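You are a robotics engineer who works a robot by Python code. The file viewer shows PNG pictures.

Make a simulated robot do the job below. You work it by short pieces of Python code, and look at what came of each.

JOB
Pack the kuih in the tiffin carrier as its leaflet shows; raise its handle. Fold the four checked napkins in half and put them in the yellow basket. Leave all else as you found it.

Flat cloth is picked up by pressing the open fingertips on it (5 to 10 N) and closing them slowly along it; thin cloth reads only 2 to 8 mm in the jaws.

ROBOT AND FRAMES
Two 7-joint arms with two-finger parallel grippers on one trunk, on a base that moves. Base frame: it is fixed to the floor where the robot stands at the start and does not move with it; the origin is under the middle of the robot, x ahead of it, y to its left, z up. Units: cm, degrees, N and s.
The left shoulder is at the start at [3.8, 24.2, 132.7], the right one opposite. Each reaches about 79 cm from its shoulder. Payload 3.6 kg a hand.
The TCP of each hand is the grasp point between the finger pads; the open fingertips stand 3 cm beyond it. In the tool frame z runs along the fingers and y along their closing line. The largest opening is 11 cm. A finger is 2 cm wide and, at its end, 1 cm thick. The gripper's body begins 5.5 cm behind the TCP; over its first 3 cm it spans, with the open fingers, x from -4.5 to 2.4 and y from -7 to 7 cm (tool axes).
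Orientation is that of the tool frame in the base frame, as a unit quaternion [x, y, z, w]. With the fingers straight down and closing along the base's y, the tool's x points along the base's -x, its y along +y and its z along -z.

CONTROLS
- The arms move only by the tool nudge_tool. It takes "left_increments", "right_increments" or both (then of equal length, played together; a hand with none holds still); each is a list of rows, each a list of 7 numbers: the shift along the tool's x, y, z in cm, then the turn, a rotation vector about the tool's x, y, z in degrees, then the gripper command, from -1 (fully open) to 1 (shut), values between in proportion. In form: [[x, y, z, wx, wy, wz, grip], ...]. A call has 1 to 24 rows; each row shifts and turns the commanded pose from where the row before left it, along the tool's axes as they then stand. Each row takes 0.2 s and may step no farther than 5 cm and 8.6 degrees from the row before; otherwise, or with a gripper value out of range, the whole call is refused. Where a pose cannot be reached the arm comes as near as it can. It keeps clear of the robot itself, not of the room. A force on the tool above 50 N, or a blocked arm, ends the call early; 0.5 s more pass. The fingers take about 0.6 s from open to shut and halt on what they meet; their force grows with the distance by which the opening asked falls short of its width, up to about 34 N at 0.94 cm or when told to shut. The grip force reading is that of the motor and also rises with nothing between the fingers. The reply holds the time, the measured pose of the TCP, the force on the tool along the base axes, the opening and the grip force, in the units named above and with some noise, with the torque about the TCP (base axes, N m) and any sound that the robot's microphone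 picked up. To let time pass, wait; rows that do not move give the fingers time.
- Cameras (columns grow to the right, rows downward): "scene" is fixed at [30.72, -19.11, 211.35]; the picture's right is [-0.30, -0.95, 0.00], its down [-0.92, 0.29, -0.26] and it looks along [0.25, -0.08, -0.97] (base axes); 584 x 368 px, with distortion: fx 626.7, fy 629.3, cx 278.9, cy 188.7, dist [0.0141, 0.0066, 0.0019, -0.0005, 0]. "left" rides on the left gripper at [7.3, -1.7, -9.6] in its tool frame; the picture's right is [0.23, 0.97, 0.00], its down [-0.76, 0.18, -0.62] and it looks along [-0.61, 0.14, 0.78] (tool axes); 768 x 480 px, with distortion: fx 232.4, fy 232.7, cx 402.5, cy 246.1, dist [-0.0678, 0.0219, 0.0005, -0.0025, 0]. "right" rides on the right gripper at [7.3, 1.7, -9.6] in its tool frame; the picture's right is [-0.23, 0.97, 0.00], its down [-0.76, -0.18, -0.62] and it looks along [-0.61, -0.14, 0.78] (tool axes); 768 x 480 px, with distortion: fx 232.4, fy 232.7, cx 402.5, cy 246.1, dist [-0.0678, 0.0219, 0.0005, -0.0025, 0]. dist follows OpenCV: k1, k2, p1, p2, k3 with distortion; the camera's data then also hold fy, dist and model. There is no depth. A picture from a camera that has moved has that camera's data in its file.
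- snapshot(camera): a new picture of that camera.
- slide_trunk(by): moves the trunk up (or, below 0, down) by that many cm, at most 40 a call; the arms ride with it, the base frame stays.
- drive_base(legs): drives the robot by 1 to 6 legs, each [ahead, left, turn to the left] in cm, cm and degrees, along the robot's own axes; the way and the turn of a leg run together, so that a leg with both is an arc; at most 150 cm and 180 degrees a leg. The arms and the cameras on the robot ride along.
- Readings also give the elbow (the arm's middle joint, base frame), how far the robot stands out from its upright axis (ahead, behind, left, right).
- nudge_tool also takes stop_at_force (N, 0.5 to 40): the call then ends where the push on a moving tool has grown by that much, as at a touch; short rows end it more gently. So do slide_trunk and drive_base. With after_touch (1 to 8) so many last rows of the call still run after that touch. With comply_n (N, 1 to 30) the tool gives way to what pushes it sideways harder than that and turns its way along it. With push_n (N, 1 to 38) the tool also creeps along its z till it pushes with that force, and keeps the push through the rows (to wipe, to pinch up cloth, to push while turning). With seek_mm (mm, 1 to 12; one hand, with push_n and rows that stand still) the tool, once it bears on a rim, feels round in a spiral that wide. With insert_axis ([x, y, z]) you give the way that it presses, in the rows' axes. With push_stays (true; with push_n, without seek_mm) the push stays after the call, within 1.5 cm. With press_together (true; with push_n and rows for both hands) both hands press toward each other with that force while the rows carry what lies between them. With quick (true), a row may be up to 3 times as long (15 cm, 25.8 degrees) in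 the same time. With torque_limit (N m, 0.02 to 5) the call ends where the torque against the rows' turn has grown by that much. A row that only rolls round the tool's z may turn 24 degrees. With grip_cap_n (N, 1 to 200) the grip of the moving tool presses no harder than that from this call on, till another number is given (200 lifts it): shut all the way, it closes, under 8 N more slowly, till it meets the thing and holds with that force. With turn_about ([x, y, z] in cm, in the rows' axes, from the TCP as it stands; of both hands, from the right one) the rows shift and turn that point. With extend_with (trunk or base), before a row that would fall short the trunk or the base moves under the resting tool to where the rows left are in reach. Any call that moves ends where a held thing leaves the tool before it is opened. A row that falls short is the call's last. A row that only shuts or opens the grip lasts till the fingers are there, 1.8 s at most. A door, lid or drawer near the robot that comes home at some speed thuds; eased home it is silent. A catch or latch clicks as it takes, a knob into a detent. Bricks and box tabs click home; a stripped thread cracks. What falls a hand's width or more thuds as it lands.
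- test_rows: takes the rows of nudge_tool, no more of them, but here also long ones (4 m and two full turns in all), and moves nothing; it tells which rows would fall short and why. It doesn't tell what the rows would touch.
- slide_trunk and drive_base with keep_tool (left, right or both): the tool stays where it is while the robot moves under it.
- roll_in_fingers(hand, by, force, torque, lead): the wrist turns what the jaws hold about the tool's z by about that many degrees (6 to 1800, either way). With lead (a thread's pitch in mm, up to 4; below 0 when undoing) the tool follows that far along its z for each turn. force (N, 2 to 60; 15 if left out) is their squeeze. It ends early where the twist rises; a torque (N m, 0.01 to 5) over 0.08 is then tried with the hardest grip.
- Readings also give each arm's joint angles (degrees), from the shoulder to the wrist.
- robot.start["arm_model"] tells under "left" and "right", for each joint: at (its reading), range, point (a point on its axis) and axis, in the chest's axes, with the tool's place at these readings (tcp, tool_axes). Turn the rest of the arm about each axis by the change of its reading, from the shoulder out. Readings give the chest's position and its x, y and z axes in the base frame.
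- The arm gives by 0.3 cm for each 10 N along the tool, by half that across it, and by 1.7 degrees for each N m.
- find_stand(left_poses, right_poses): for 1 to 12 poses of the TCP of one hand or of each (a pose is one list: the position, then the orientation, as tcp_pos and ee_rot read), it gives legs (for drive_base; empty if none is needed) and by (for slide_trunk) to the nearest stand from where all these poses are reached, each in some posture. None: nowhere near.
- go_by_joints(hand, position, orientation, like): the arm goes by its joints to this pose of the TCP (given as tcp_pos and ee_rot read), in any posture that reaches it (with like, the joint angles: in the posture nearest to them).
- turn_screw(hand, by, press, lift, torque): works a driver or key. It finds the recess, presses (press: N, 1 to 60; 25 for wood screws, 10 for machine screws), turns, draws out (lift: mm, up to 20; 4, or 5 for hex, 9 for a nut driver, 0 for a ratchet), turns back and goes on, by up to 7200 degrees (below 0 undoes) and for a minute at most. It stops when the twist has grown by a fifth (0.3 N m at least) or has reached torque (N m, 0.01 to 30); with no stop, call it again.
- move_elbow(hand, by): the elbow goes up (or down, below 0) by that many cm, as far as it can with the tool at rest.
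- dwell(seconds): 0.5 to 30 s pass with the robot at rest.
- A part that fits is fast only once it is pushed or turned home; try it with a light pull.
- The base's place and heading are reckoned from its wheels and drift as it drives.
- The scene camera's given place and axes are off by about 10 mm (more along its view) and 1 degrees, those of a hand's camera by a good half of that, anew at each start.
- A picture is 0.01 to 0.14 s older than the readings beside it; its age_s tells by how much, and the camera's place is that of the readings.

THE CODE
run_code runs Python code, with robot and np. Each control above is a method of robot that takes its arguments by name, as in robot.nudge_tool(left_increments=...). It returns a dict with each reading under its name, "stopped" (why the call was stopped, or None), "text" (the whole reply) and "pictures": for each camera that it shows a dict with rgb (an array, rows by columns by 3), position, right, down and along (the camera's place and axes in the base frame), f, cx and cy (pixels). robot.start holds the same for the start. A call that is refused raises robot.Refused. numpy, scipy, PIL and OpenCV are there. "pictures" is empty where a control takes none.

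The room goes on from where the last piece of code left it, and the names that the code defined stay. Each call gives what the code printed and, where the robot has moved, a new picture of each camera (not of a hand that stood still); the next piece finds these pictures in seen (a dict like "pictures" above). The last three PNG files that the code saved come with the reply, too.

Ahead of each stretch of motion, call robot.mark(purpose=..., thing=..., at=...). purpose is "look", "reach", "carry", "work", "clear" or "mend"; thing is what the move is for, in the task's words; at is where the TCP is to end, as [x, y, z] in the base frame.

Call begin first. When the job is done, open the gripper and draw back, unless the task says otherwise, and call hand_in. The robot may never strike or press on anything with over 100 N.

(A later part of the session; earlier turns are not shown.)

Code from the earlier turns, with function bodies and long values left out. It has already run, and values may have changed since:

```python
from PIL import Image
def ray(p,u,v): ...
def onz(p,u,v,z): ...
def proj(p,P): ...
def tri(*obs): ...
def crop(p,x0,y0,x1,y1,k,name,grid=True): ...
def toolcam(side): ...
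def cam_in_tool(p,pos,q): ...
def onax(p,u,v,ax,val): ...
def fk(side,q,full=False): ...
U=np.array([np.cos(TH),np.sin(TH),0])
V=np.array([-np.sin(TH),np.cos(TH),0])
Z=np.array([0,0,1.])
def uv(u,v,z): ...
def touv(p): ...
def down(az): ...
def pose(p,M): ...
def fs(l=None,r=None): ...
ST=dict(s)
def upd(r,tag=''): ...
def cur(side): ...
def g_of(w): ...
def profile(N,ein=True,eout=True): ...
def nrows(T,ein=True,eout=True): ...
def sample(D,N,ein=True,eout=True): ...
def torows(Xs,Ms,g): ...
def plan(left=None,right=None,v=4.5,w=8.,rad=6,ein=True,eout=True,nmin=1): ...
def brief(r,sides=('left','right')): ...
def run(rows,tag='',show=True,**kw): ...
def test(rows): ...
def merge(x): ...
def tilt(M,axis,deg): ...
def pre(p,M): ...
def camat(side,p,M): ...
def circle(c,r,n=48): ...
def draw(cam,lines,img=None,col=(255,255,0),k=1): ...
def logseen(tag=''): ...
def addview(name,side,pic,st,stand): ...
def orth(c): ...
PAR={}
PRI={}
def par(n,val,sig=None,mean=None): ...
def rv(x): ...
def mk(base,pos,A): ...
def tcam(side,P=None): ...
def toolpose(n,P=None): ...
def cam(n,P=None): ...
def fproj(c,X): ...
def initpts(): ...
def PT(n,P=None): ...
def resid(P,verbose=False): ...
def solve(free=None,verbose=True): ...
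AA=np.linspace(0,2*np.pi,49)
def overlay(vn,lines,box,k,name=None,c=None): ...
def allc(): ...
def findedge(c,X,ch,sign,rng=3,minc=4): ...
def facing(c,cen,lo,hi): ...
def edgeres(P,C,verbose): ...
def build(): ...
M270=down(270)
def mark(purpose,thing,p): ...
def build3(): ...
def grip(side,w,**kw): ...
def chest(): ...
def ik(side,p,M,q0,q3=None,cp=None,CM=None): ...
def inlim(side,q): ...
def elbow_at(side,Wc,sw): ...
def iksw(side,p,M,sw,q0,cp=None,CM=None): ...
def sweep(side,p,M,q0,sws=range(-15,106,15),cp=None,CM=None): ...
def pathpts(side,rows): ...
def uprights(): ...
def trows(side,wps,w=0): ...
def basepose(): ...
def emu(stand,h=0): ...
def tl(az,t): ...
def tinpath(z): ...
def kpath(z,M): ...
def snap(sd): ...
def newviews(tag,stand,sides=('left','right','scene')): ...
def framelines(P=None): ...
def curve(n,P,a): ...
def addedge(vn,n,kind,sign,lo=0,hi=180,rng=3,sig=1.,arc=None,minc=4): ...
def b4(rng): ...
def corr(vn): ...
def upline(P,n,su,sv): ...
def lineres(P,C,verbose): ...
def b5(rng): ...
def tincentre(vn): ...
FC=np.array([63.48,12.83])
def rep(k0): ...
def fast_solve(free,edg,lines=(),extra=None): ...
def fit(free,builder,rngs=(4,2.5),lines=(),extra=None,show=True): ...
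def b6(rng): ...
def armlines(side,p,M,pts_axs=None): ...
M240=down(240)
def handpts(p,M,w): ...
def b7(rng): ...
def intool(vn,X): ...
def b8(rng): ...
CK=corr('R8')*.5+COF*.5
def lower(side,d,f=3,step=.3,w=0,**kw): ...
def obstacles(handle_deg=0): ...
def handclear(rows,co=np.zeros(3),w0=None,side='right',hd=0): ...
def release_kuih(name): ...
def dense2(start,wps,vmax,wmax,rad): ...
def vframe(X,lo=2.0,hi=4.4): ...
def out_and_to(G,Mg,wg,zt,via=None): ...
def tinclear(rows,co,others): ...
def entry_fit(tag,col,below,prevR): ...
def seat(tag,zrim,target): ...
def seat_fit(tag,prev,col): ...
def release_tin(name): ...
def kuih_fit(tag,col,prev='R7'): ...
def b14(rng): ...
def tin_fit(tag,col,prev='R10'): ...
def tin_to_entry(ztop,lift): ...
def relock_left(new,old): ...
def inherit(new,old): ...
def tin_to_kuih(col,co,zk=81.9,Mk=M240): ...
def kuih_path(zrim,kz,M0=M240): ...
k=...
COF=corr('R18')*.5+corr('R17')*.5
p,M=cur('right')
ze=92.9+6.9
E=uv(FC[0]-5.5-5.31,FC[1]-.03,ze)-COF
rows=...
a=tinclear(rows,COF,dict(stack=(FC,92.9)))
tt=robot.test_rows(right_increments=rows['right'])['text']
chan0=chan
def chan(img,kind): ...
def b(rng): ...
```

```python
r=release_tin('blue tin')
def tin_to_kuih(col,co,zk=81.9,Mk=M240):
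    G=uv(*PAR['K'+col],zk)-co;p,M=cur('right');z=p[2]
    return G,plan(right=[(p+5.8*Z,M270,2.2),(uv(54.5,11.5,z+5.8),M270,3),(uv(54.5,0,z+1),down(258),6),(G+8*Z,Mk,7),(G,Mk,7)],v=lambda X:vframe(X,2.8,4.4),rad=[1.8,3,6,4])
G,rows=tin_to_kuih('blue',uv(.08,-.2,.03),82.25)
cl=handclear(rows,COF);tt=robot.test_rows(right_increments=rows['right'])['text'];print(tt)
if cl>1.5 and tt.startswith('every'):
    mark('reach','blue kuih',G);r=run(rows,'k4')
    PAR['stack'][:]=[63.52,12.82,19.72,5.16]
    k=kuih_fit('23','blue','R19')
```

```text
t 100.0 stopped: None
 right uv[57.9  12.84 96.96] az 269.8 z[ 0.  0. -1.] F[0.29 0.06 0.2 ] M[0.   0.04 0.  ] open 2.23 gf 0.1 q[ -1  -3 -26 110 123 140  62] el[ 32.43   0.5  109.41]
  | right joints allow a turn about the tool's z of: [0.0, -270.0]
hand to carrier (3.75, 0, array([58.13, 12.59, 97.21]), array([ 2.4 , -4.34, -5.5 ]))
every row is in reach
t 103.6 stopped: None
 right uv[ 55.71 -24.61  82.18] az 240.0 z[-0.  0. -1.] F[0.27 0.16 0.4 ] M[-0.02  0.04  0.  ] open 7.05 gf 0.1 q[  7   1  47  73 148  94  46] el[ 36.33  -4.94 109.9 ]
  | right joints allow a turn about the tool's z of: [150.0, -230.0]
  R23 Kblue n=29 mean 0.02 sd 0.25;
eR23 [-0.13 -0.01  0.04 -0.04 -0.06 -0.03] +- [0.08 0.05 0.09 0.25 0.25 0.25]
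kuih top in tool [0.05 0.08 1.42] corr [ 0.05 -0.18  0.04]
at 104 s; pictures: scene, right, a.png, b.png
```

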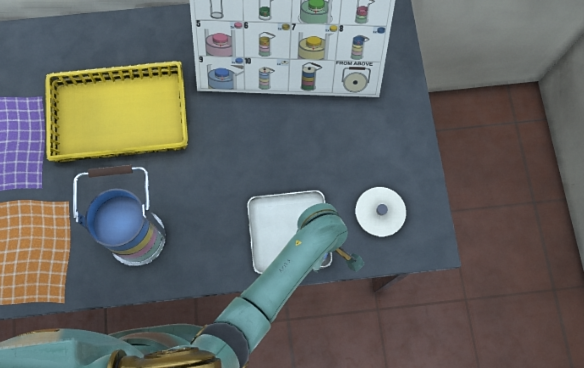

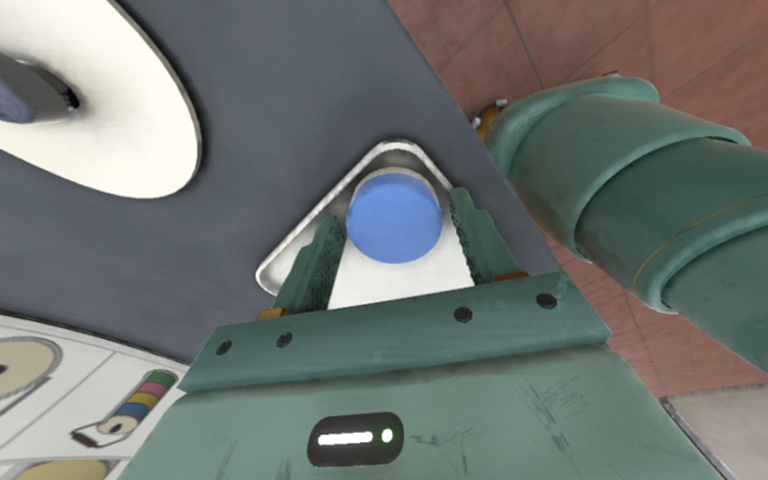

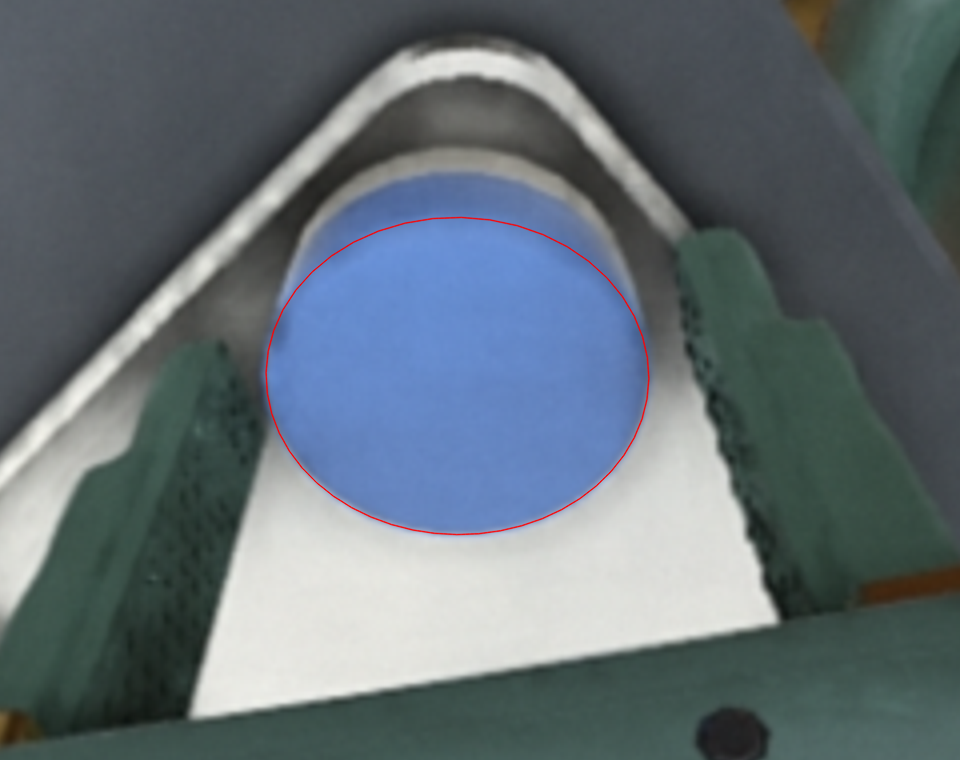

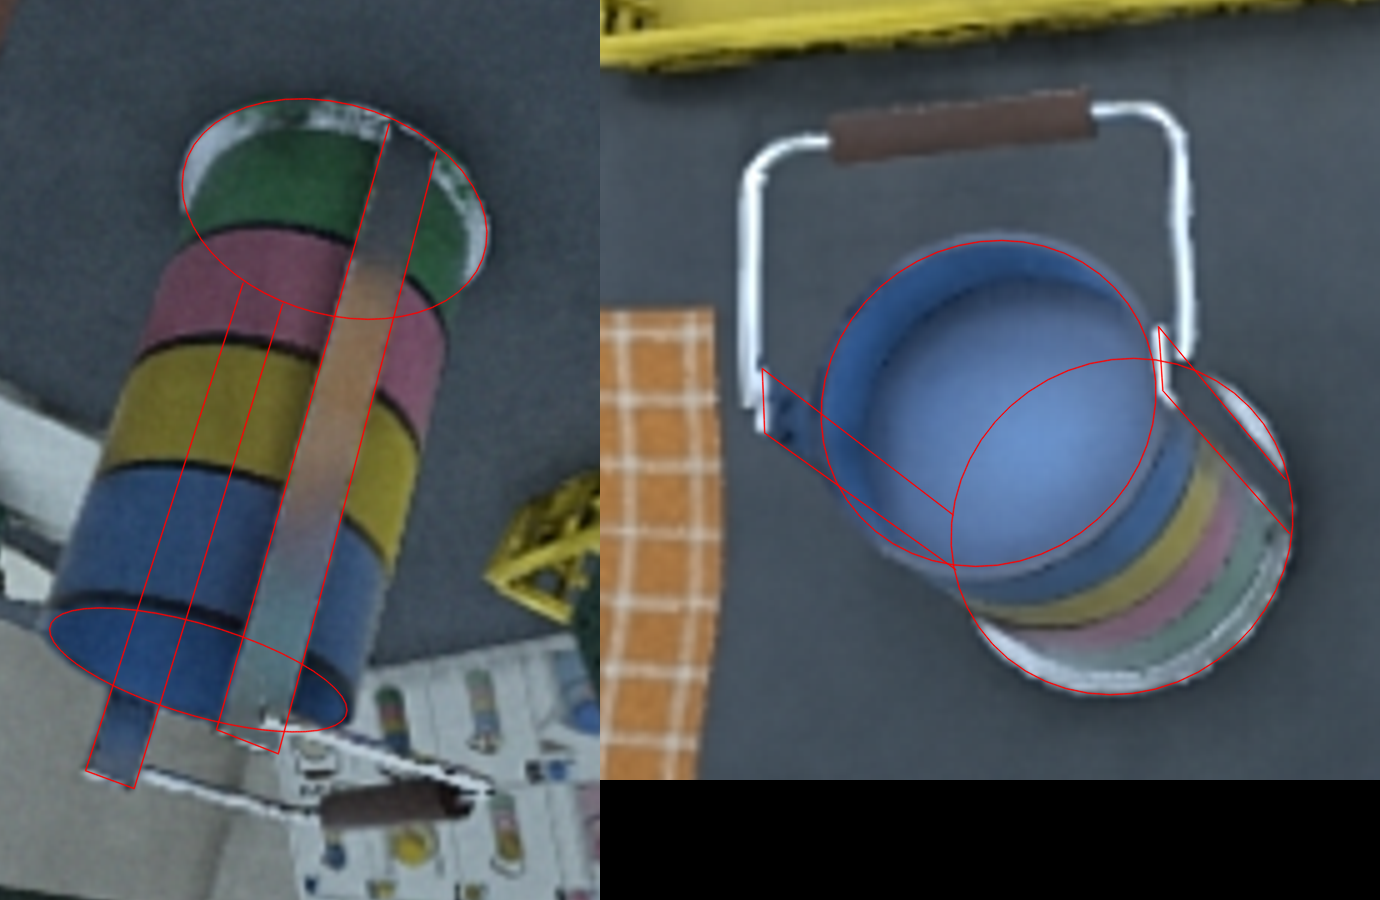

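```python
r=run({'right':[[float(k[0]),float(k[1]),0.05,0,0,0,g_of(6.2)],[0,0,0,0,0,0,1]]},grip_cap_n=7)
p,M=cur('right');zrim=97.48;kz=k[2]-.05;ze=zrim+4.8+kz;zt=zrim-.4+(kz-1.6)
rows=plan(right=[(p+6*Z,M240,0),(uv(55,1,ze-1.5),M240,0),(uv(55.5,12.85,ze)-CK,M240,0),(uv(63.5,12.85,ze)-CK,M240,0),(uv(63.5,12.85,0)-CK*[1,1,0]+(zt+1.3)*Z,M240,0)],v=lambda X:vframe(X,2.1,4.4),rad=[4,6,4,1.2])
print(len(rows['right']))
cl=handclear(rows,CK,5.4);tt=robot.test_rows(right_increments=rows['right'])['text'];print(tt)
if cl>.9 and tt.startswith('every') and 5<r['right_opening']<5.7:
    mark('carry','blue kuih',uv(63.5,12.85,97))
    r=run(rows,'k4in')
    if not r['stopped']: r=lower('right',2.0,2.5)
```

```text
t 105.1 stopped: None
 right uv[ 55.61 -24.59  82.15] az 240.0 z[-0.  0. -1.] F[-0.1  -0.02  0.7 ] M[0.03 0.03 0.  ] open 5.42 gf 4.5 q[  7   1  47  74 148  94  46] el[ 36.33  -4.94 109.9 ]
  | right joints allow a turn about the tool's z of: [150.0, -230.0]
20
hand to carrier (3.09, 14, array([ 59.58,  12.81, 103.64]), array([ 1. , -3.7,  3. ]))
every row is in reach
t 110.0 stopped: None
 right uv[63.06 13.19 98.08] az 240.4 z[ 0. -0. -1.] F[ 0.33  0.37 -0.5 ] M[-0.03  0.04  0.  ] open 5.31 gf 7.0 q[ 13   4 -33 101 136 140 101] el[ 39.78  -2.63 110.49]
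  | right joints allow a turn about the tool's z of: [30.0, -300.0]
t 111.7 stopped: stopped in row 6 (right hand): the force on the tool changed by as much as was asked; the commanded pose now lies on the row's line, as far along as the tool got
 right uv[63.04 13.21 96.97] az 240.4 z[-0. -0. -1.] F[ 0.06 -0.29 -0.3 ] M[0.06 0.01 0.01] open 5.31 gf 7.1 q[ 11   2 -31 100 136 137 101] el[ 39.03  -1.96 110.29]
  | right joints allow a turn about the tool's z of: [30.0, -300.0]
  | stopped in row 6 (right hand): the force on the tool changed by as much as was asked; the commanded pose now lies on the row's line, as far along as the tool got
at 112 s; pictures: scene, right
```

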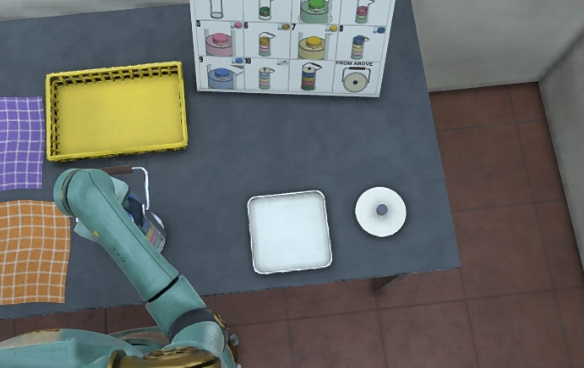

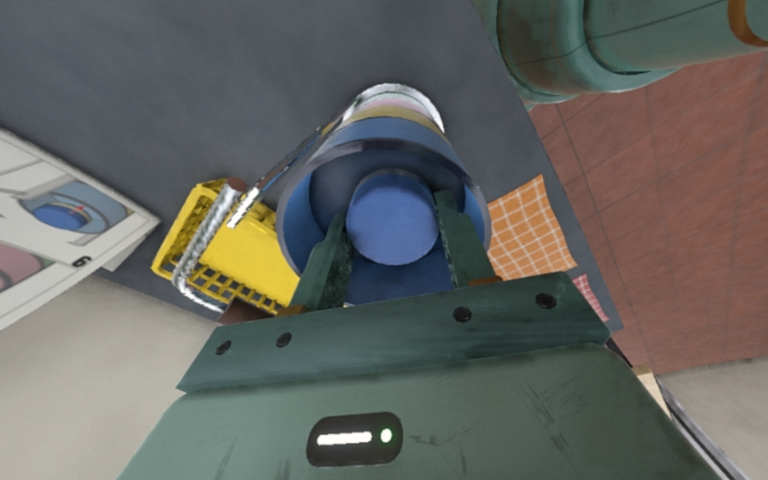

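```python
r=release_kuih('blue kuih')
ML_=tl(312,-22) if False else down(312)@rv([0,22,0])
if ML_[:,2]@down(312)[:,0]<0: ML_=down(312)@rv([0,-22,0])
print('tool z',touv(ML_[:,2]))
LIDC=PAR['lid'][:2];zlid=PAR['zt'][0]+PAR['lid'][2];print(LIDC,zlid,touv(PT('knob')))
COL=uv(.1,-.25,-.05)
tip=uv(*LIDC,zlid+.72)
G=tip-3*ML_[:,2]+.25*(ML_[:,2]*[1,1,0])/np.linalg.norm(ML_[:2,2])-COL
p,M=cur('right');q=touv(p)
rows=plan(right=[(p+6.6*Z,M,6.15),(uv(56,q[1]-1,q[2]+7.2),M,6.15),(uv(56,-2,q[2]+4),down(255),5.5),(G-8*ML_[:,2]+1*Z,ML_,4.6),(G,ML_,4.6)],v=lambda X:vframe(X,2.6,4.5),rad=[2,4,7,4])
cl=handclear(rows,CK);tt=robot.test_rows(right_increments=rows['right'])['text'];print(len(rows['right']),tt)
dl=uv(63.52-LIDC[0],12.82-LIDC[1],0)
print(trows('right',[(p+6.6*Z,M),(uv(56,-2,q[2]+4),down(255)),(G,ML_),(G+6*Z,ML_),(G+dl*.75+24.5*Z,ML_),(G+dl+24.5*Z,ML_),(G+dl+19.3*Z,ML_)]))
sweep('right',G,ML_,ST['right_joint angles'],range(-30,46,15));sweep('right',G+dl+24.5*Z,ML_,ST['right_joint angles'],range(0,46,15))
```

```text
t 112.7 stopped: None
 right uv[63.05 13.21 96.83] az 240.4 z[-0. -0. -1.] F[ 0.14 -0.18  0.6 ] M[0.04 0.03 0.01] open 6.12 gf 0.0 q[ 11   2 -31 100 136 136 101] el[ 38.99  -1.86 110.3 ]
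  | right joints allow a turn about the tool's z of: [20.0, -300.0]
tool z [ 0.25 -0.28 -0.93]
[ 62.55 -40.35] 78.63656281671052 [ 62.62 -40.38  80.43]
hand to carrier (2.08, 6, array([ 56.36,   8.04, 103.42]), array([-1.  , -3.99,  3.  ]))
21 every row is in reach
right hand would fall short: row 6 (row 6: the arm would meet the robot's body; short by 6.2 cm and 0.0 degrees; another posture of the arm reaches the last pose; with extend_with the robot looks for a place from which the rows ar
  sw -30 [ 26  14  73  43 152  52 -32] margin 12 elbow [ 44.51 -12.46 114.23] forearm az 120 slope 30 ax6 [ 0.96  0.03 -0.29]
  sw -15 [ 21  16  60  43 160  53 -25] margin 4 elbow [ 42.62 -13.3  113.68] forearm az 125 slope 29 ax6 [ 0.94  0.14 -0.33]
  sw 0 [ 17  19  47  43 168  53 -17] margin -4 elbow [ 40.87 -14.52 113.52] forearm az 130 slope 28 ax6 [ 0.9   0.24 -0.37]
  sw 15 [ 13  23  34  43 177  52  -9] margin -13 elbow [ 39.39 -16.03 113.75] forearm az 134 slope 29 ax6 [ 0.84  0.34 -0.41]
  sw 30 [  11   28   22   43 -174   51    0] margin -10 elbow [ 38.26 -17.73 114.37] forearm az 139 slope 30 ax6 [ 0.77  0.44 -0.46]
  sw 45 [   9   33    8   43 -166   48    8] margin -2 elbow [ 37.56 -19.51 115.32] forearm az 143 slope 32 ax6 [ 0.69  0.52 -0.51]
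  sw 0 [ 10  -7 -37 113  70 173 -12] margin -9 elbow [ 37.83   3.57 110.55] forearm az 217 slope -28 ax6 [ 0.86  0.31 -0.4 ]
at 113 s; pictures: scene, right
```

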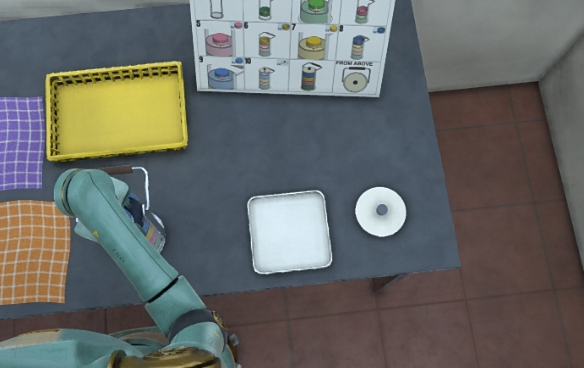

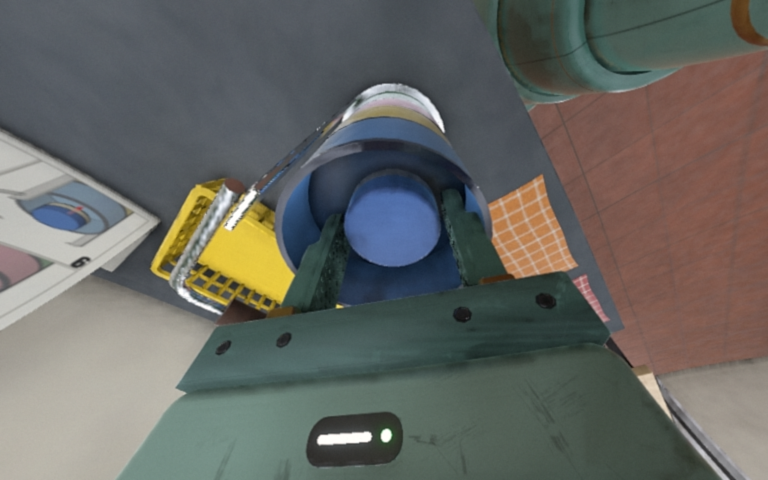

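```python
def lean(az,t):
    M=down(az)@rv([0,t,0])
    return M if M[:,2]@down(az)[:,0]<0 else down(az)@rv([0,-t,0])
LT=22;ML_=lean(145,LT);MP_=lean(205,LT);print(touv(ML_[:,2]),touv(MP_[:,2]))
def lidtcp(c,ztop,M,h=.72):
    hz=M[:,2]*[1,1,0];hz/=np.linalg.norm(hz)
    return uv(c[0],c[1],ztop+h)-3*M[:,2]+.25*hz
G=lidtcp(LIDC,zlid,ML_)-COL
p,M=cur('right');q=touv(p)
rows=plan(right=[(p+6.6*Z,M,6.15),(uv(56,q[1]-1,q[2]+7.2),M,6.15),(uv(56,-2,q[2]+4),down(222),5.5),(G-7*ML_[:,2]+1*Z,ML_,4.6),(G,ML_,4.6)],v=lambda X:vframe(X,2.6,4.5),rad=[2,4,7,4])
cl=handclear(rows,CK);tt=robot.test_rows(right_increments=rows['right'])['text'];print(len(rows['right']),tt)
HL=lidtcp((63.52,12.82),102.8,MP_)
print(trows('right',[(p+6.6*Z,M),(uv(56,-2,q[2]+4),down(222)),(G,ML_),(G+6*Z,ML_),(HL-12*V+.5*Z,lean(190,LT)),(HL,MP_),(HL-5*Z,MP_)]))
sweep('right',G,ML_,[21,16,60,43,160,53,140],range(-30,1,15));sweep('right',HL,MP_,ST['right_joint angles'],range(0,46,15))
```

```text
[ 0.31 -0.21 -0.93] [ 0.34  0.16 -0.93]
hand to carrier (2.12, 6, array([ 56.47,   8.88, 103.6 ]), array([-1.  , -4.01,  3.  ]))
23 every row is in reach
every row is in reach
  sw -30 [ 26  16  75  41 158  54 128] margin 6 elbow [ 44.15 -13.51 114.48] forearm az 118 slope 30 ax6 [ 0.98 -0.04 -0.21]
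  sw -15 [ 21  18  62  41 167  54 135] margin -3 elbow [ 42.33 -14.23 113.96] forearm az 123 slope 29 ax6 [ 0.97  0.07 -0.23]
  sw 0 [ 17  21  50  41 176  54 143] margin -12 elbow [ 40.63 -15.31 113.81] forearm az 127 slope 29 ax6 [ 0.95  0.18 -0.27]
  sw 0 [  1   0 -24 126 132 131 132] margin 18 elbow [ 33.43  -0.8  109.39] forearm az 204 slope -30 ax6 [ 0.47  0.85 -0.22]
  sw 15 [  7  11 -32 126 143 129 147] margin 18 elbow [ 36.55  -6.59 110.07] forearm az 219 slope -29 ax6 [ 0.26  0.92 -0.29]
  sw 30 [ 15  21 -42 126 154 124 164] margin 8 elbow [ 40.27 -11.64 112.19] forearm az 233 slope -24 ax6 [ 0.02  0.93 -0.37]
  sw 45 [  26   30  -55  126  166  116 -179] margin -7 elbow [ 44.35 -15.59 115.59] forearm az 245 slope -17 ax6 [-0.21  0.86 -0.47]
at 113 s; pictures: scene
```

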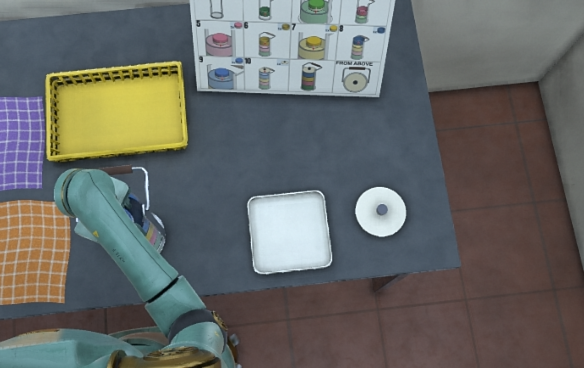

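```python
mark('reach','lid of the tiffin carrier',G);r=run(rows,'lid')
P24=newviews('24',2);inherit('R24','R23');inherit('L24','L6')
fit(['eR24'],lambda rng:addedge('R24','lid','lum',-1,0,180,rng+2,1.5,arc=(75,215)))
print('lid top centre in tool',intool('R24',uv(*LIDC,zlid)),'knob top',intool('R24',uv(*LIDC,80.45)),touv(corr('R24')))
p,M=toolpose('R24');print('tip',touv(p+3*M[:,2]))
overlay('R24',[curve('lid',PAR,AA),circle(uv(*LIDC,80.45),1.1),circle(uv(*LIDC,zlid),1.1)],(270,120,520,320),5,'a.png')
overlay('S24',[curve('stack',PAR,AA)],(50,150,180,280),6,'b.png')
```

```text
t 117.9 stopped: None
 right uv[ 61.54 -39.63  82.26] az 144.8 z[ 0.3  -0.22 -0.93] F[0.14 0.33 0.5 ] M[-0.01  0.06 -0.01] open 4.61 gf 0.1 q[ 31  15  88  42 150  53 120] el[ 45.99 -12.92 115.2 ]
  | right joints allow a turn about the tool's z of: [70.0, -300.0]
  R24 lid n=15 mean 0.31 sd 1.56;
eR24 [-0.42  0.14  0.12  0.04 -0.06 -0.03] +- [0.05 0.09 0.16 0.27 0.25 0.25]
lid top centre in tool [0.1  0.25 3.99] knob top [-0.58  0.25  2.31] [-0.28 -0.11  0.12]
tip [ 62.17 -40.39  79.59]
at 118 s; pictures: scene, right, a.png, b.png
```

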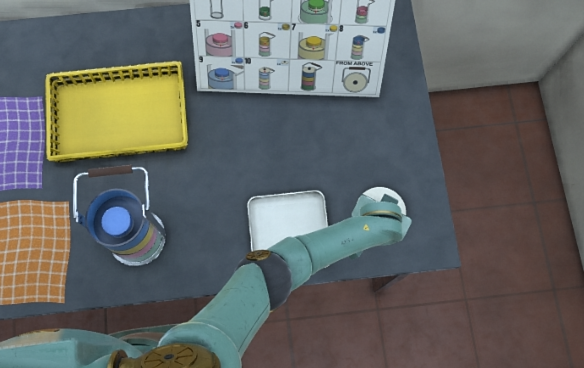

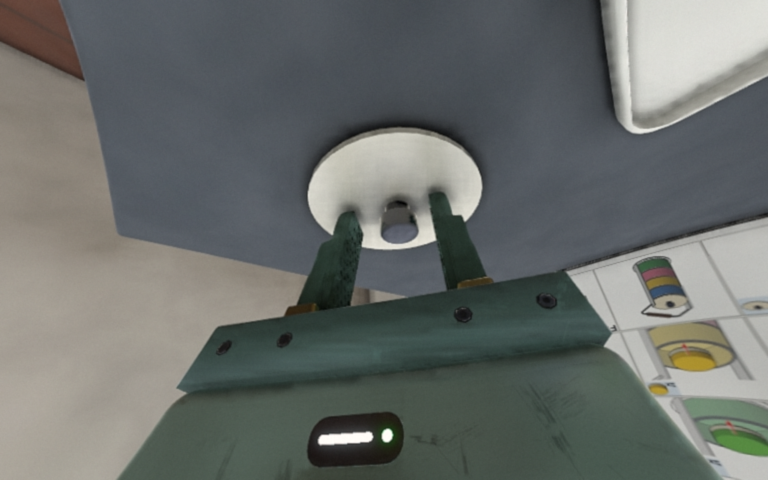

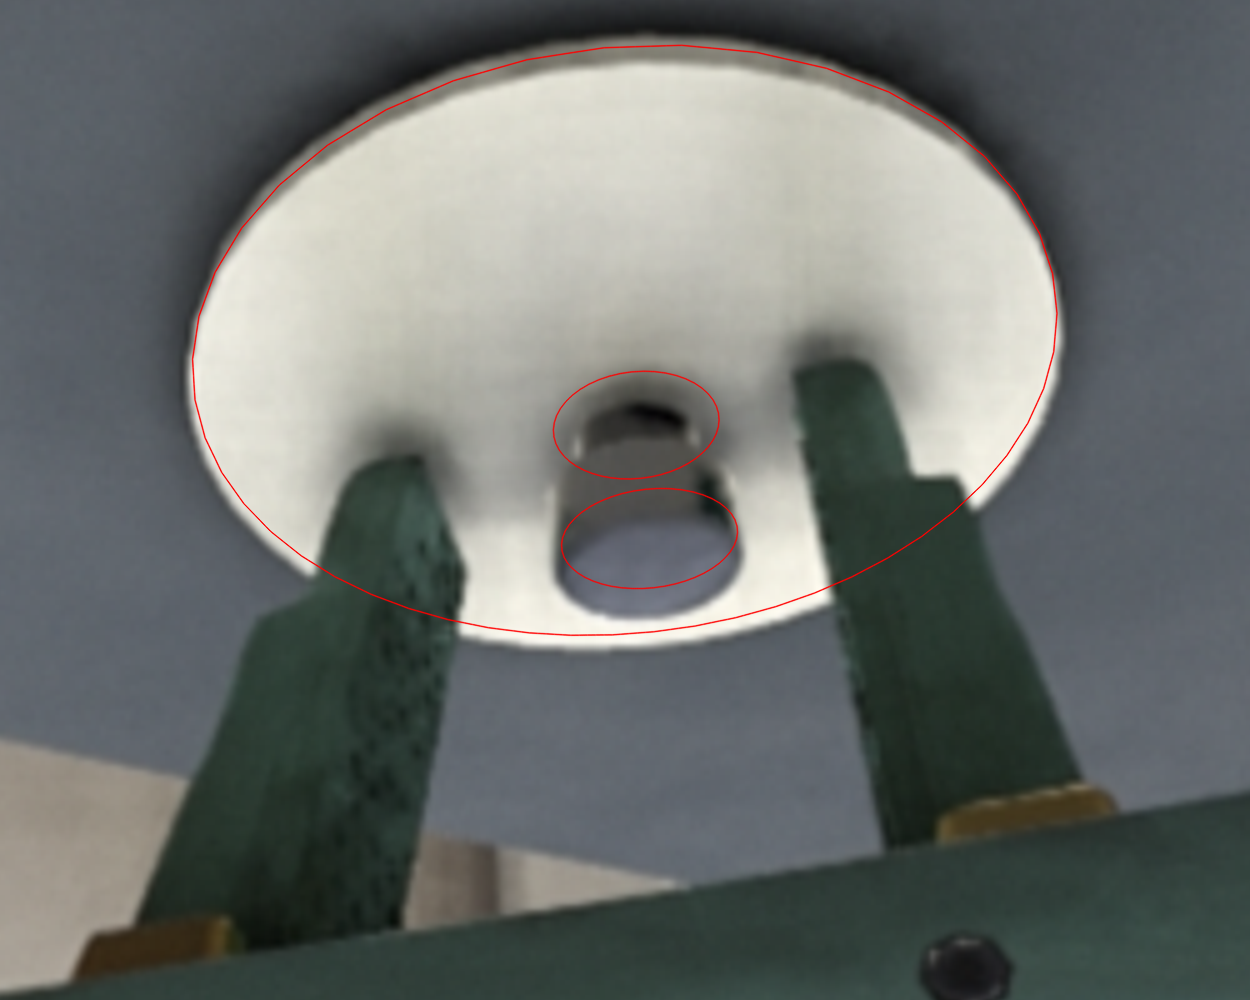

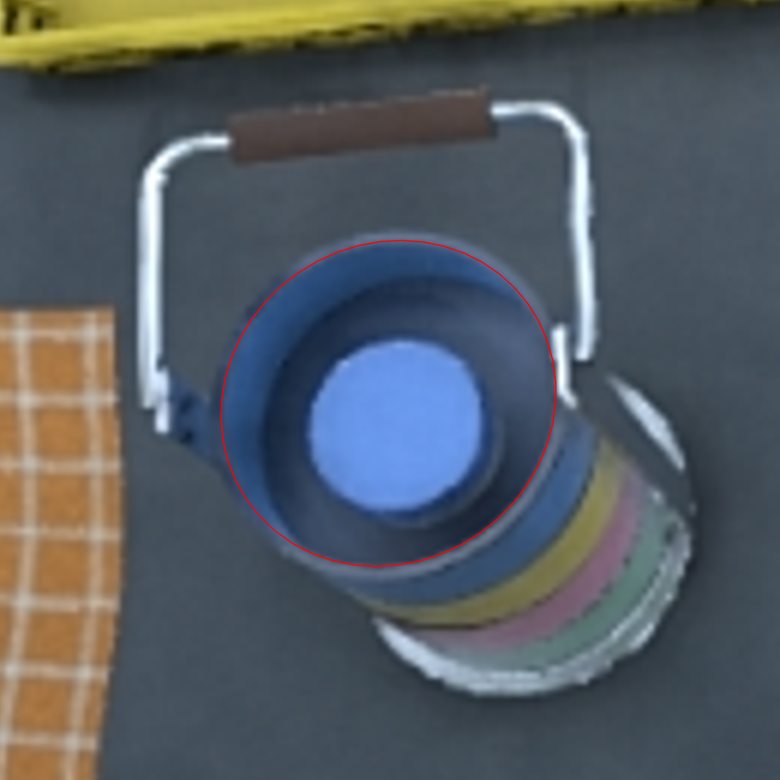

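```python
def pxfit(vn,free,items,show=True):
    "items: (curve function of P, pixels, sigma): distance of pixels to the projected curve"
    def ex(P,vb):
        c=cam(vn,P);o=[]
        for f,px,sg in items:
            X=fproj(c,f(P));px=np.array(px,float)
            for q in px:
                i=min(np.linalg.norm(X-q,axis=1).argmin(),len(X)-2);t=X[i+1]-X[i];t/=np.linalg.norm(t);o.append((t[0]*(q[1]-X[i,1])-t[1]*(q[0]-X[i,0]))/sg)
        return np.array(o)
    _,r,f=fast_solve(free,[],(),ex)
    if show: print('res',ex(PAR,0));[print(k,PAR[k]) for k in free]
A200=np.linspace(0,2*np.pi,300)
cv=lambda X,Y,x0,y0,k:(x0+X/k-.5,y0+Y/k-.5)
lidpx=[cv(*a,270,120,5) for a in[(645,62),(450,98),(850,98),(300,180),(1000,200),(190,370),(1062,330),(240,505),(1015,460),(600,650),(480,638),(720,633),(820,603)]]
knobpx=[cv(*a,270,120,5) for a in[(650,617),(590,607),(710,600),(557,575),(742,555),(650,520)]]
par('knobtop',[2.0,1.15],[.3,.1])
pxfit('R24',['eR24','knobtop'],[(lambda P:circle(uv(*LIDC,zlid+.08),5.52,300),lidpx,1),(lambda P:circle(uv(*LIDC,zlid+P['knobtop'][0]),P['knobtop'][1],200),knobpx,1)])
print('lid top centre in tool',intool('R24',uv(*LIDC,zlid+.08)),'knob top',intool('R24',uv(*LIDC,zlid+PAR['knobtop'][0])),touv(corr('R24')))
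p,M=toolpose('R24');print('tip',touv(p+3*M[:,2]))
overlay('R24',[circle(uv(*LIDC,zlid+.08),5.52),circle(uv(*LIDC,zlid+PAR['knobtop'][0]),PAR['knobtop'][1])],(290,120,500,270),5,'a.png')
```

```text
res [ 0.36  0.27 -0.72  0.24 -1.51 -0.03  0.71 -1.29  0.02  0.62 -0.05 -0.02 -0.04  0.01 -0.5   0.01  0.21  0.22 -0.47]
eR24 [-0.41  0.2  -0.01 -0.07  0.05 -0.03]
knobtop [2.08 1.13]
lid top centre in tool [-0.02  0.21  3.82] knob top [-0.77  0.21  1.97] [-0.29 -0.04 -0.01]
tip [ 62.16 -40.33  79.47]
at 118 s; pictures: a.png
```

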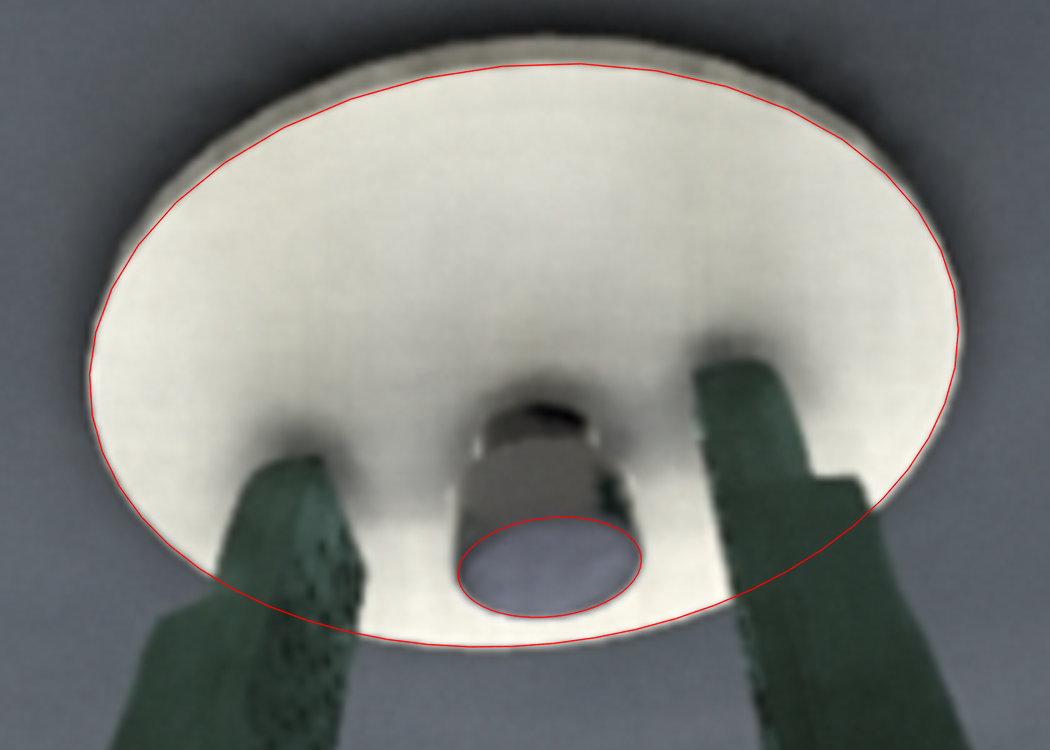

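```python
p,M=cur('right');hz=M[:,2]*[1,1,0];hz/=np.linalg.norm(hz)
sh=M.T@(.5*hz-.12*Z)+np.array([0,.21,0])
r=run({'right':[[float(sh[0]),float(sh[1]),float(sh[2]),0,0,0,g_of(3.2)],[0,0,0,0,0,0,1]]},grip_cap_n=15)
LIDT=intool('R24',uv(*LIDC,zlid+.08))-sh;print(LIDT)
p,M=cur('right')
CL=uv(.1,-.2,.2)
HL=uv(63.52,12.82,102.9)-MP_@LIDT-CL
rows=plan(right=[(p+6*Z,ML_,0),(HL-15*V+.5*Z,lean(190,LT),0),(HL,MP_,0)],v=lambda X:vframe(X,2.8,4.4),rad=[4,7])
cl=handclear(rows,CL,2.2);tt=robot.test_rows(right_increments=rows['right'])['text'];print(len(rows['right']),tt)
cs=np.array([touv(a+CL+b_@LIDT) for a,b_ in pathpts('right',rows)]);print(cs[-9:])
```

```text
t 119.5 stopped: None
 right uv[ 62.11 -39.73  82.13] az 144.8 z[ 0.3  -0.22 -0.93] F[-0.57  0.3   1.9 ] M[ 0.04  0.05 -0.01] open 2.29 gf 13.1 q[ 32  16  88  39 149  52 122] el[ 46.14 -13.6  115.59]
  | right joints allow a turn about the tool's z of: [70.0, -300.0]
[0.4  0.01 3.52]
hand to carrier (2.58, 15, array([ 62.66,   8.97, 106.43]), array([ 1. , -2.1,  3. ]))
18 every row is in reach
[[ 63.52 -10.    99.72]
 [ 63.56  -6.13 101.44]
 [ 63.58  -2.22 102.57]
 [ 63.58   1.31 103.09]
 [ 63.57   4.43 103.17]
 [ 63.56   7.18 103.09]
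 [ 63.54   9.86 103.  ]
 [ 63.53  11.88 102.93]
 [ 63.52  12.82 102.9 ]]
at 120 s; pictures: scene, right
```

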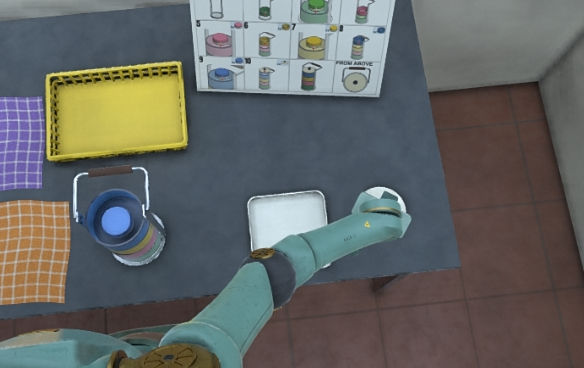

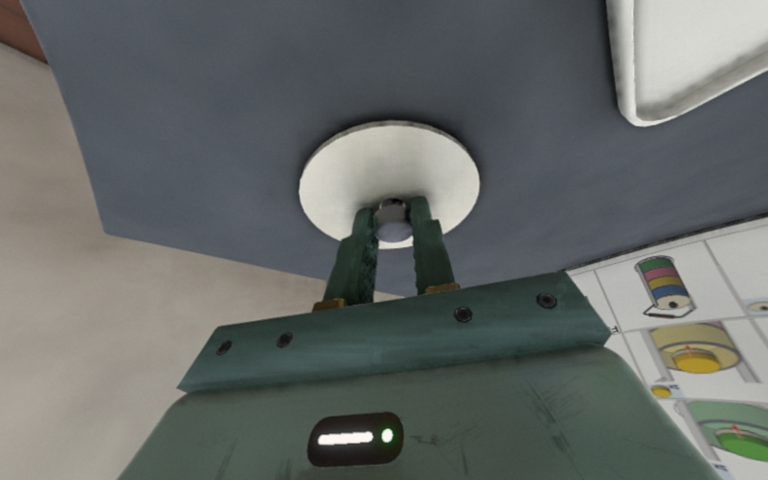

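```python
rows=plan(right=[(p+6*Z,ML_,0),(HL-17*V+1.2*Z,lean(188,LT),0),(HL,MP_,0)],v=lambda X:vframe(X,2.8,4.4),rad=[4,7])
tt=robot.test_rows(right_increments=rows['right'])['text'];print(tt)
if tt.startswith('every'):
    mark('carry','lid of the tiffin carrier',HL-4.9*Z);r=run(rows,'lidc')
    P25=newviews('25',2);inherit('R25','R21');inherit('L25','L6');PAR.pop('heldR25');PRI.pop('heldR25')
    par('lidT',list(LIDT)+[0,0],[.3,.2,.3,2,2])
    def lidcurve(P,vn,a,dz=0,r_=5.52):
        p,M=toolpose(vn,P);h=P['lidT'];Q=M@rv([h[3],h[4],0])@MP_.T
        return p+M@h[:3]+(r_*(np.outer(np.cos(a),U)+np.outer(np.sin(a),V))-dz*Z)@Q.T
    hl=[lidcurve(PAR,'R25',AA),curve('stack',PAR,AA),curve('base',PAR,AA)]+framelines()
    overlay('R25',hl,(260,30,540,300),5,'a.png');overlay('L25',hl,(340,200,480,320),8,'b.png');overlay('S25',hl,(50,150,180,280),7,'c.png')
```

```text
every row is in reach
t 124.0 stopped: None
 right uv[ 62.45  12.69 106.1 ] az 205.3 z[ 0.34  0.16 -0.93] F[ 0.37  0.18 -0.4 ] M[-0.01  0.05  0.  ] open 2.29 gf 12.7 q[ -1  -3 -23 126 130 130 129] el[ 32.66   0.36 109.5 ]
  | right joints allow a turn about the tool's z of: [0.0, -350.0]
at 124 s; pictures: scene, right, a.png, b.png, c.png
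```

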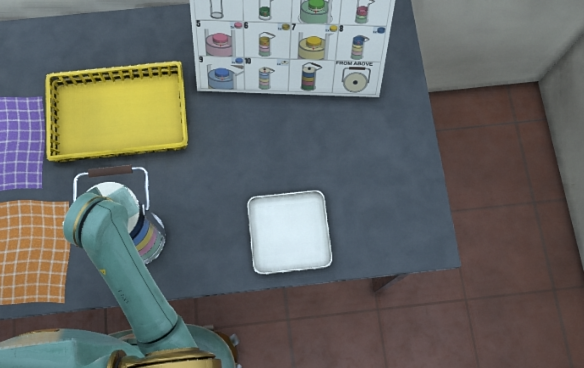

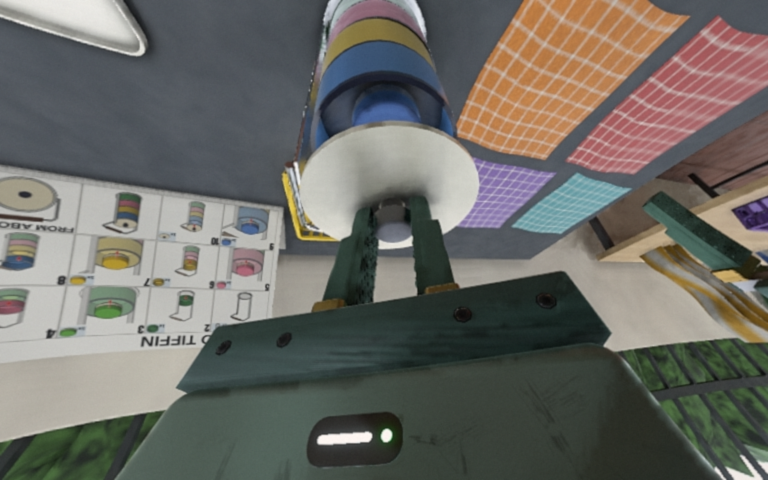

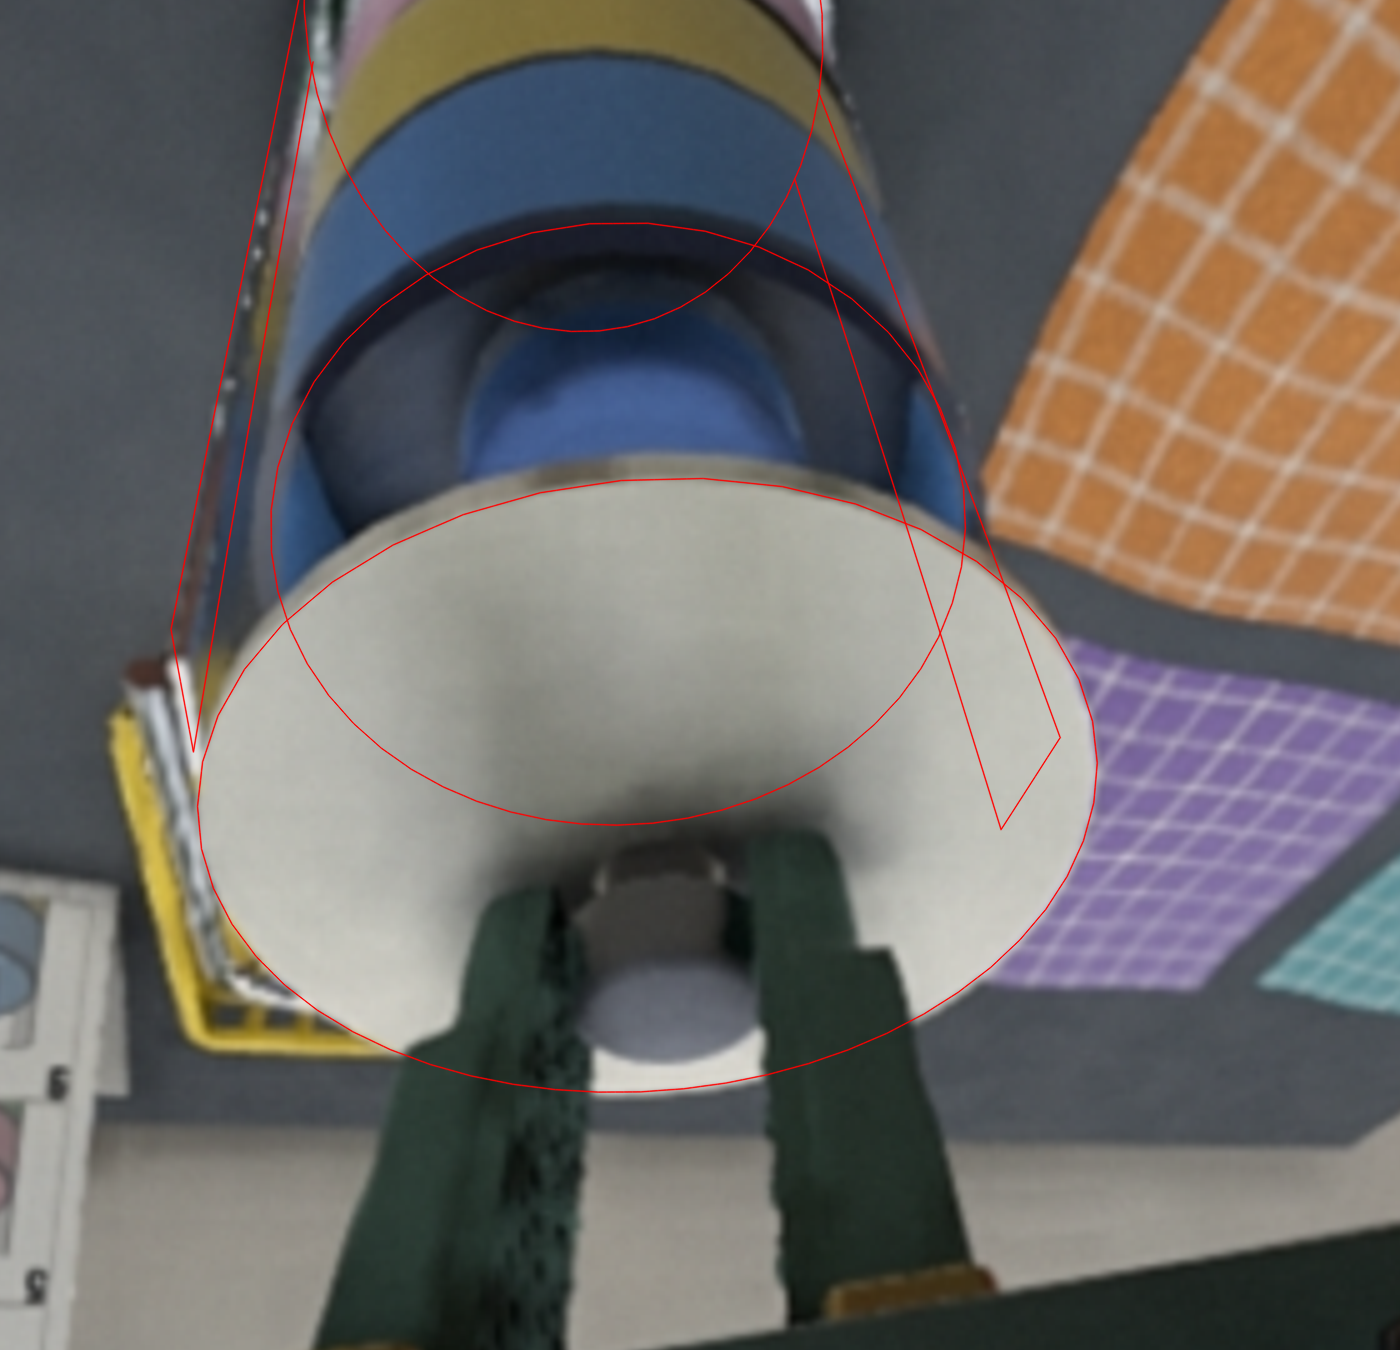

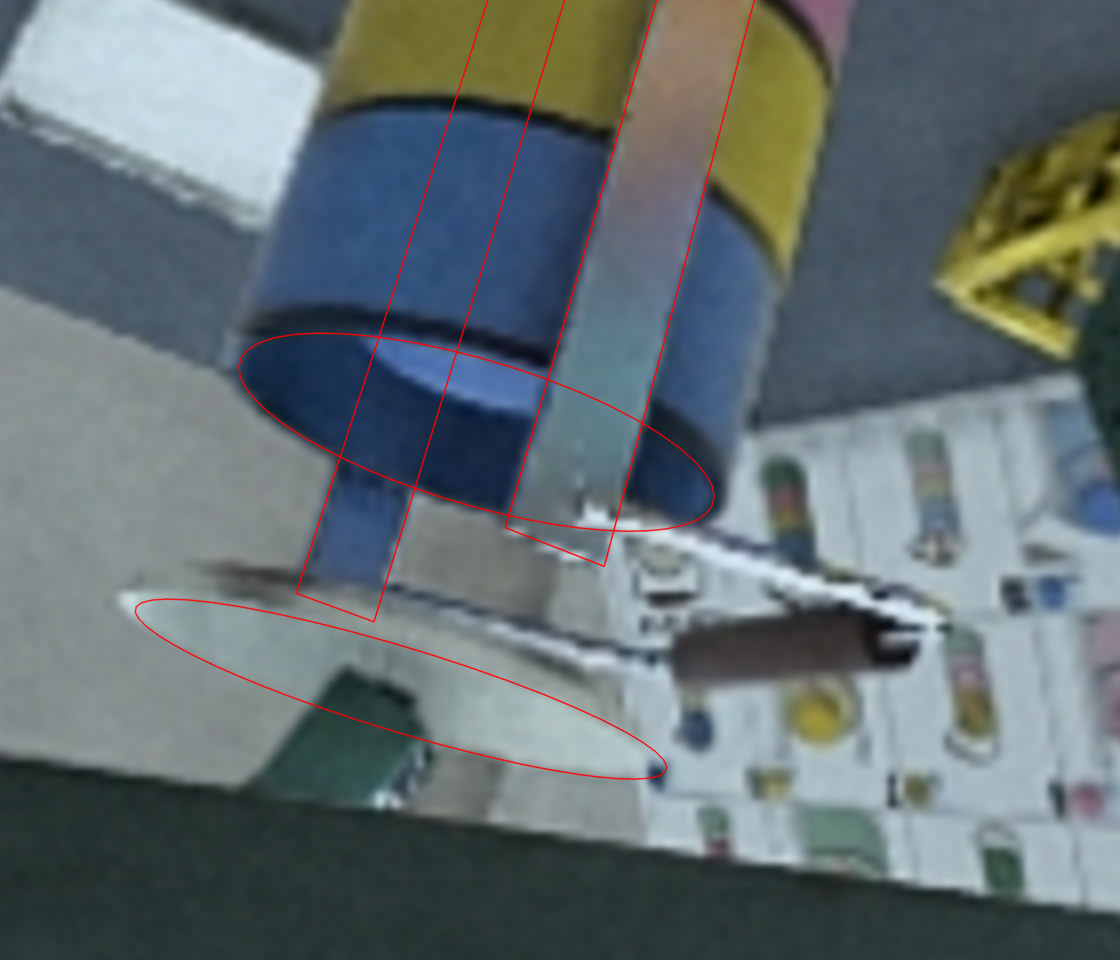

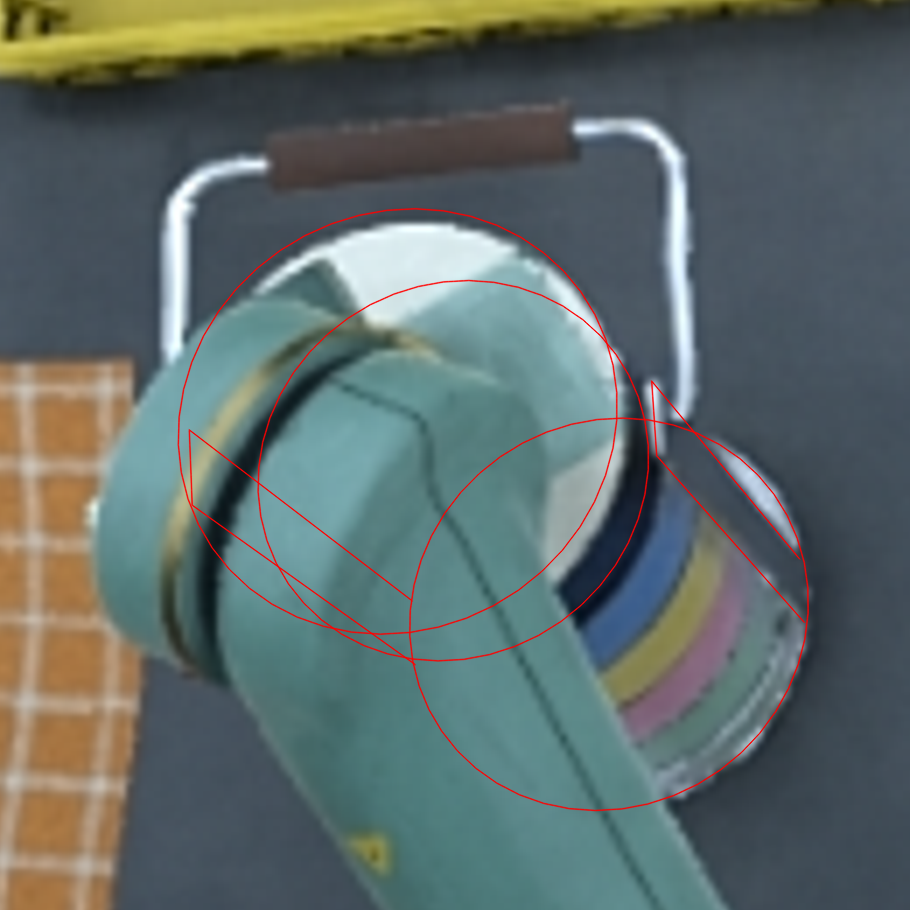

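```python
curve1=curve
def curve(n,P,a):
    if n[0]=='D': return lidcurve(P,n[1:],a)
    return curve1(n,P,a)
PRI['eR25']=(np.zeros(6),np.array([.4,.4,.4,.4,.4,.4]))
def ex25(P,vb):
    c=cam('R25',P);o=[]
    a=touv(PT('upR',P));o+=list((fproj(c,uv(a[0]-.92,a[1],a[2]))[0]-cv(178,660,260,30,5))/1.5)
    o+=list((fproj(c,PT('p2',P))[0]*0))
    X=fproj(cam('L25',P),lidcurve(P,'R25',A200))
    for q in(cv(119,596,340,200,8),cv(653,768,340,200,8)): o.append((np.linalg.norm(X-q,axis=1).min())/.7)
    return np.array(o)
def b25(rng):
    addedge('R25','DR25','lum',-1,0,180,rng,1.5,arc=(60,130));addedge('R25','DR25','lum',-1,0,180,rng,1.5,arc=(275,345));addedge('R25','DR25','lum',-1,0,180,rng,1.5,arc=(10,35))
    addedge('S25','DR25','lum',-1,0,180,rng,.5,arc=(335,30));addedge('S25','DR25','lum',-1,0,180,rng,.5,arc=(232,265))
    addedge('R25','stack','blue',-1,0,180,rng+1,1.5,arc=(262,285));addedge('R25','stack','blue',-1,0,180,rng+1,1.5,arc=(110,135))
fit(['eR25','lidT'],b25,extra=ex25);print(ex25(PAR,0))
def lidpose(vn):
    p,M=toolpose(vn);h=PAR['lidT'];return touv(p+M@h[:3]),touv((M@rv([h[3],h[4],0])@MP_.T)@Z)
print(lidpose('R25'),touv(corr('R25')))
hl=[lidcurve(PAR,'R25',AA),curve('stack',PAR,AA),curve('base',PAR,AA)]+framelines()
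overlay('R25',hl,(260,0,540,300),4,'a.png');A=overlay('L25',hl,(340,200,480,320),6);B=overlay('S25',hl,(50,160,180,280),6);Image.fromarray(np.hstack([A,B])).save('b.png')
```

```text
R25 DR25 n=9 mean 0.02 sd 0.22;  R25 DR25 n=6 mean -0.13 sd 0.75;  R25 DR25 n=3 mean 0.24 sd 0.04;  S25 DR25 n=8 mean 0.03 sd 0.16;  S25 DR25 n=5 mean -0.06 sd 0.10;  R25 stack n=2 mean 0.02 sd 0.05;  R25 stack n=3 mean -0.17 sd 0.17;
eR25 [-0.27 -0.07  0.14  0.02 -0.05 -0.  ] +- [0.09 0.06 0.11 0.36 0.39 0.39]
lidT [ 0.53 -0.04  3.41 -0.62 -1.24] +- [0.07 0.05 0.07 0.89 0.99]
[ 0.17 -0.03  0.    0.    0.25  1.39]
(array([ 63.17,  12.7 , 102.88]), array([-0.01, -0.02,  1.  ])) [-0.01 -0.29  0.14]
at 124 s; pictures: a.png, b.png
```

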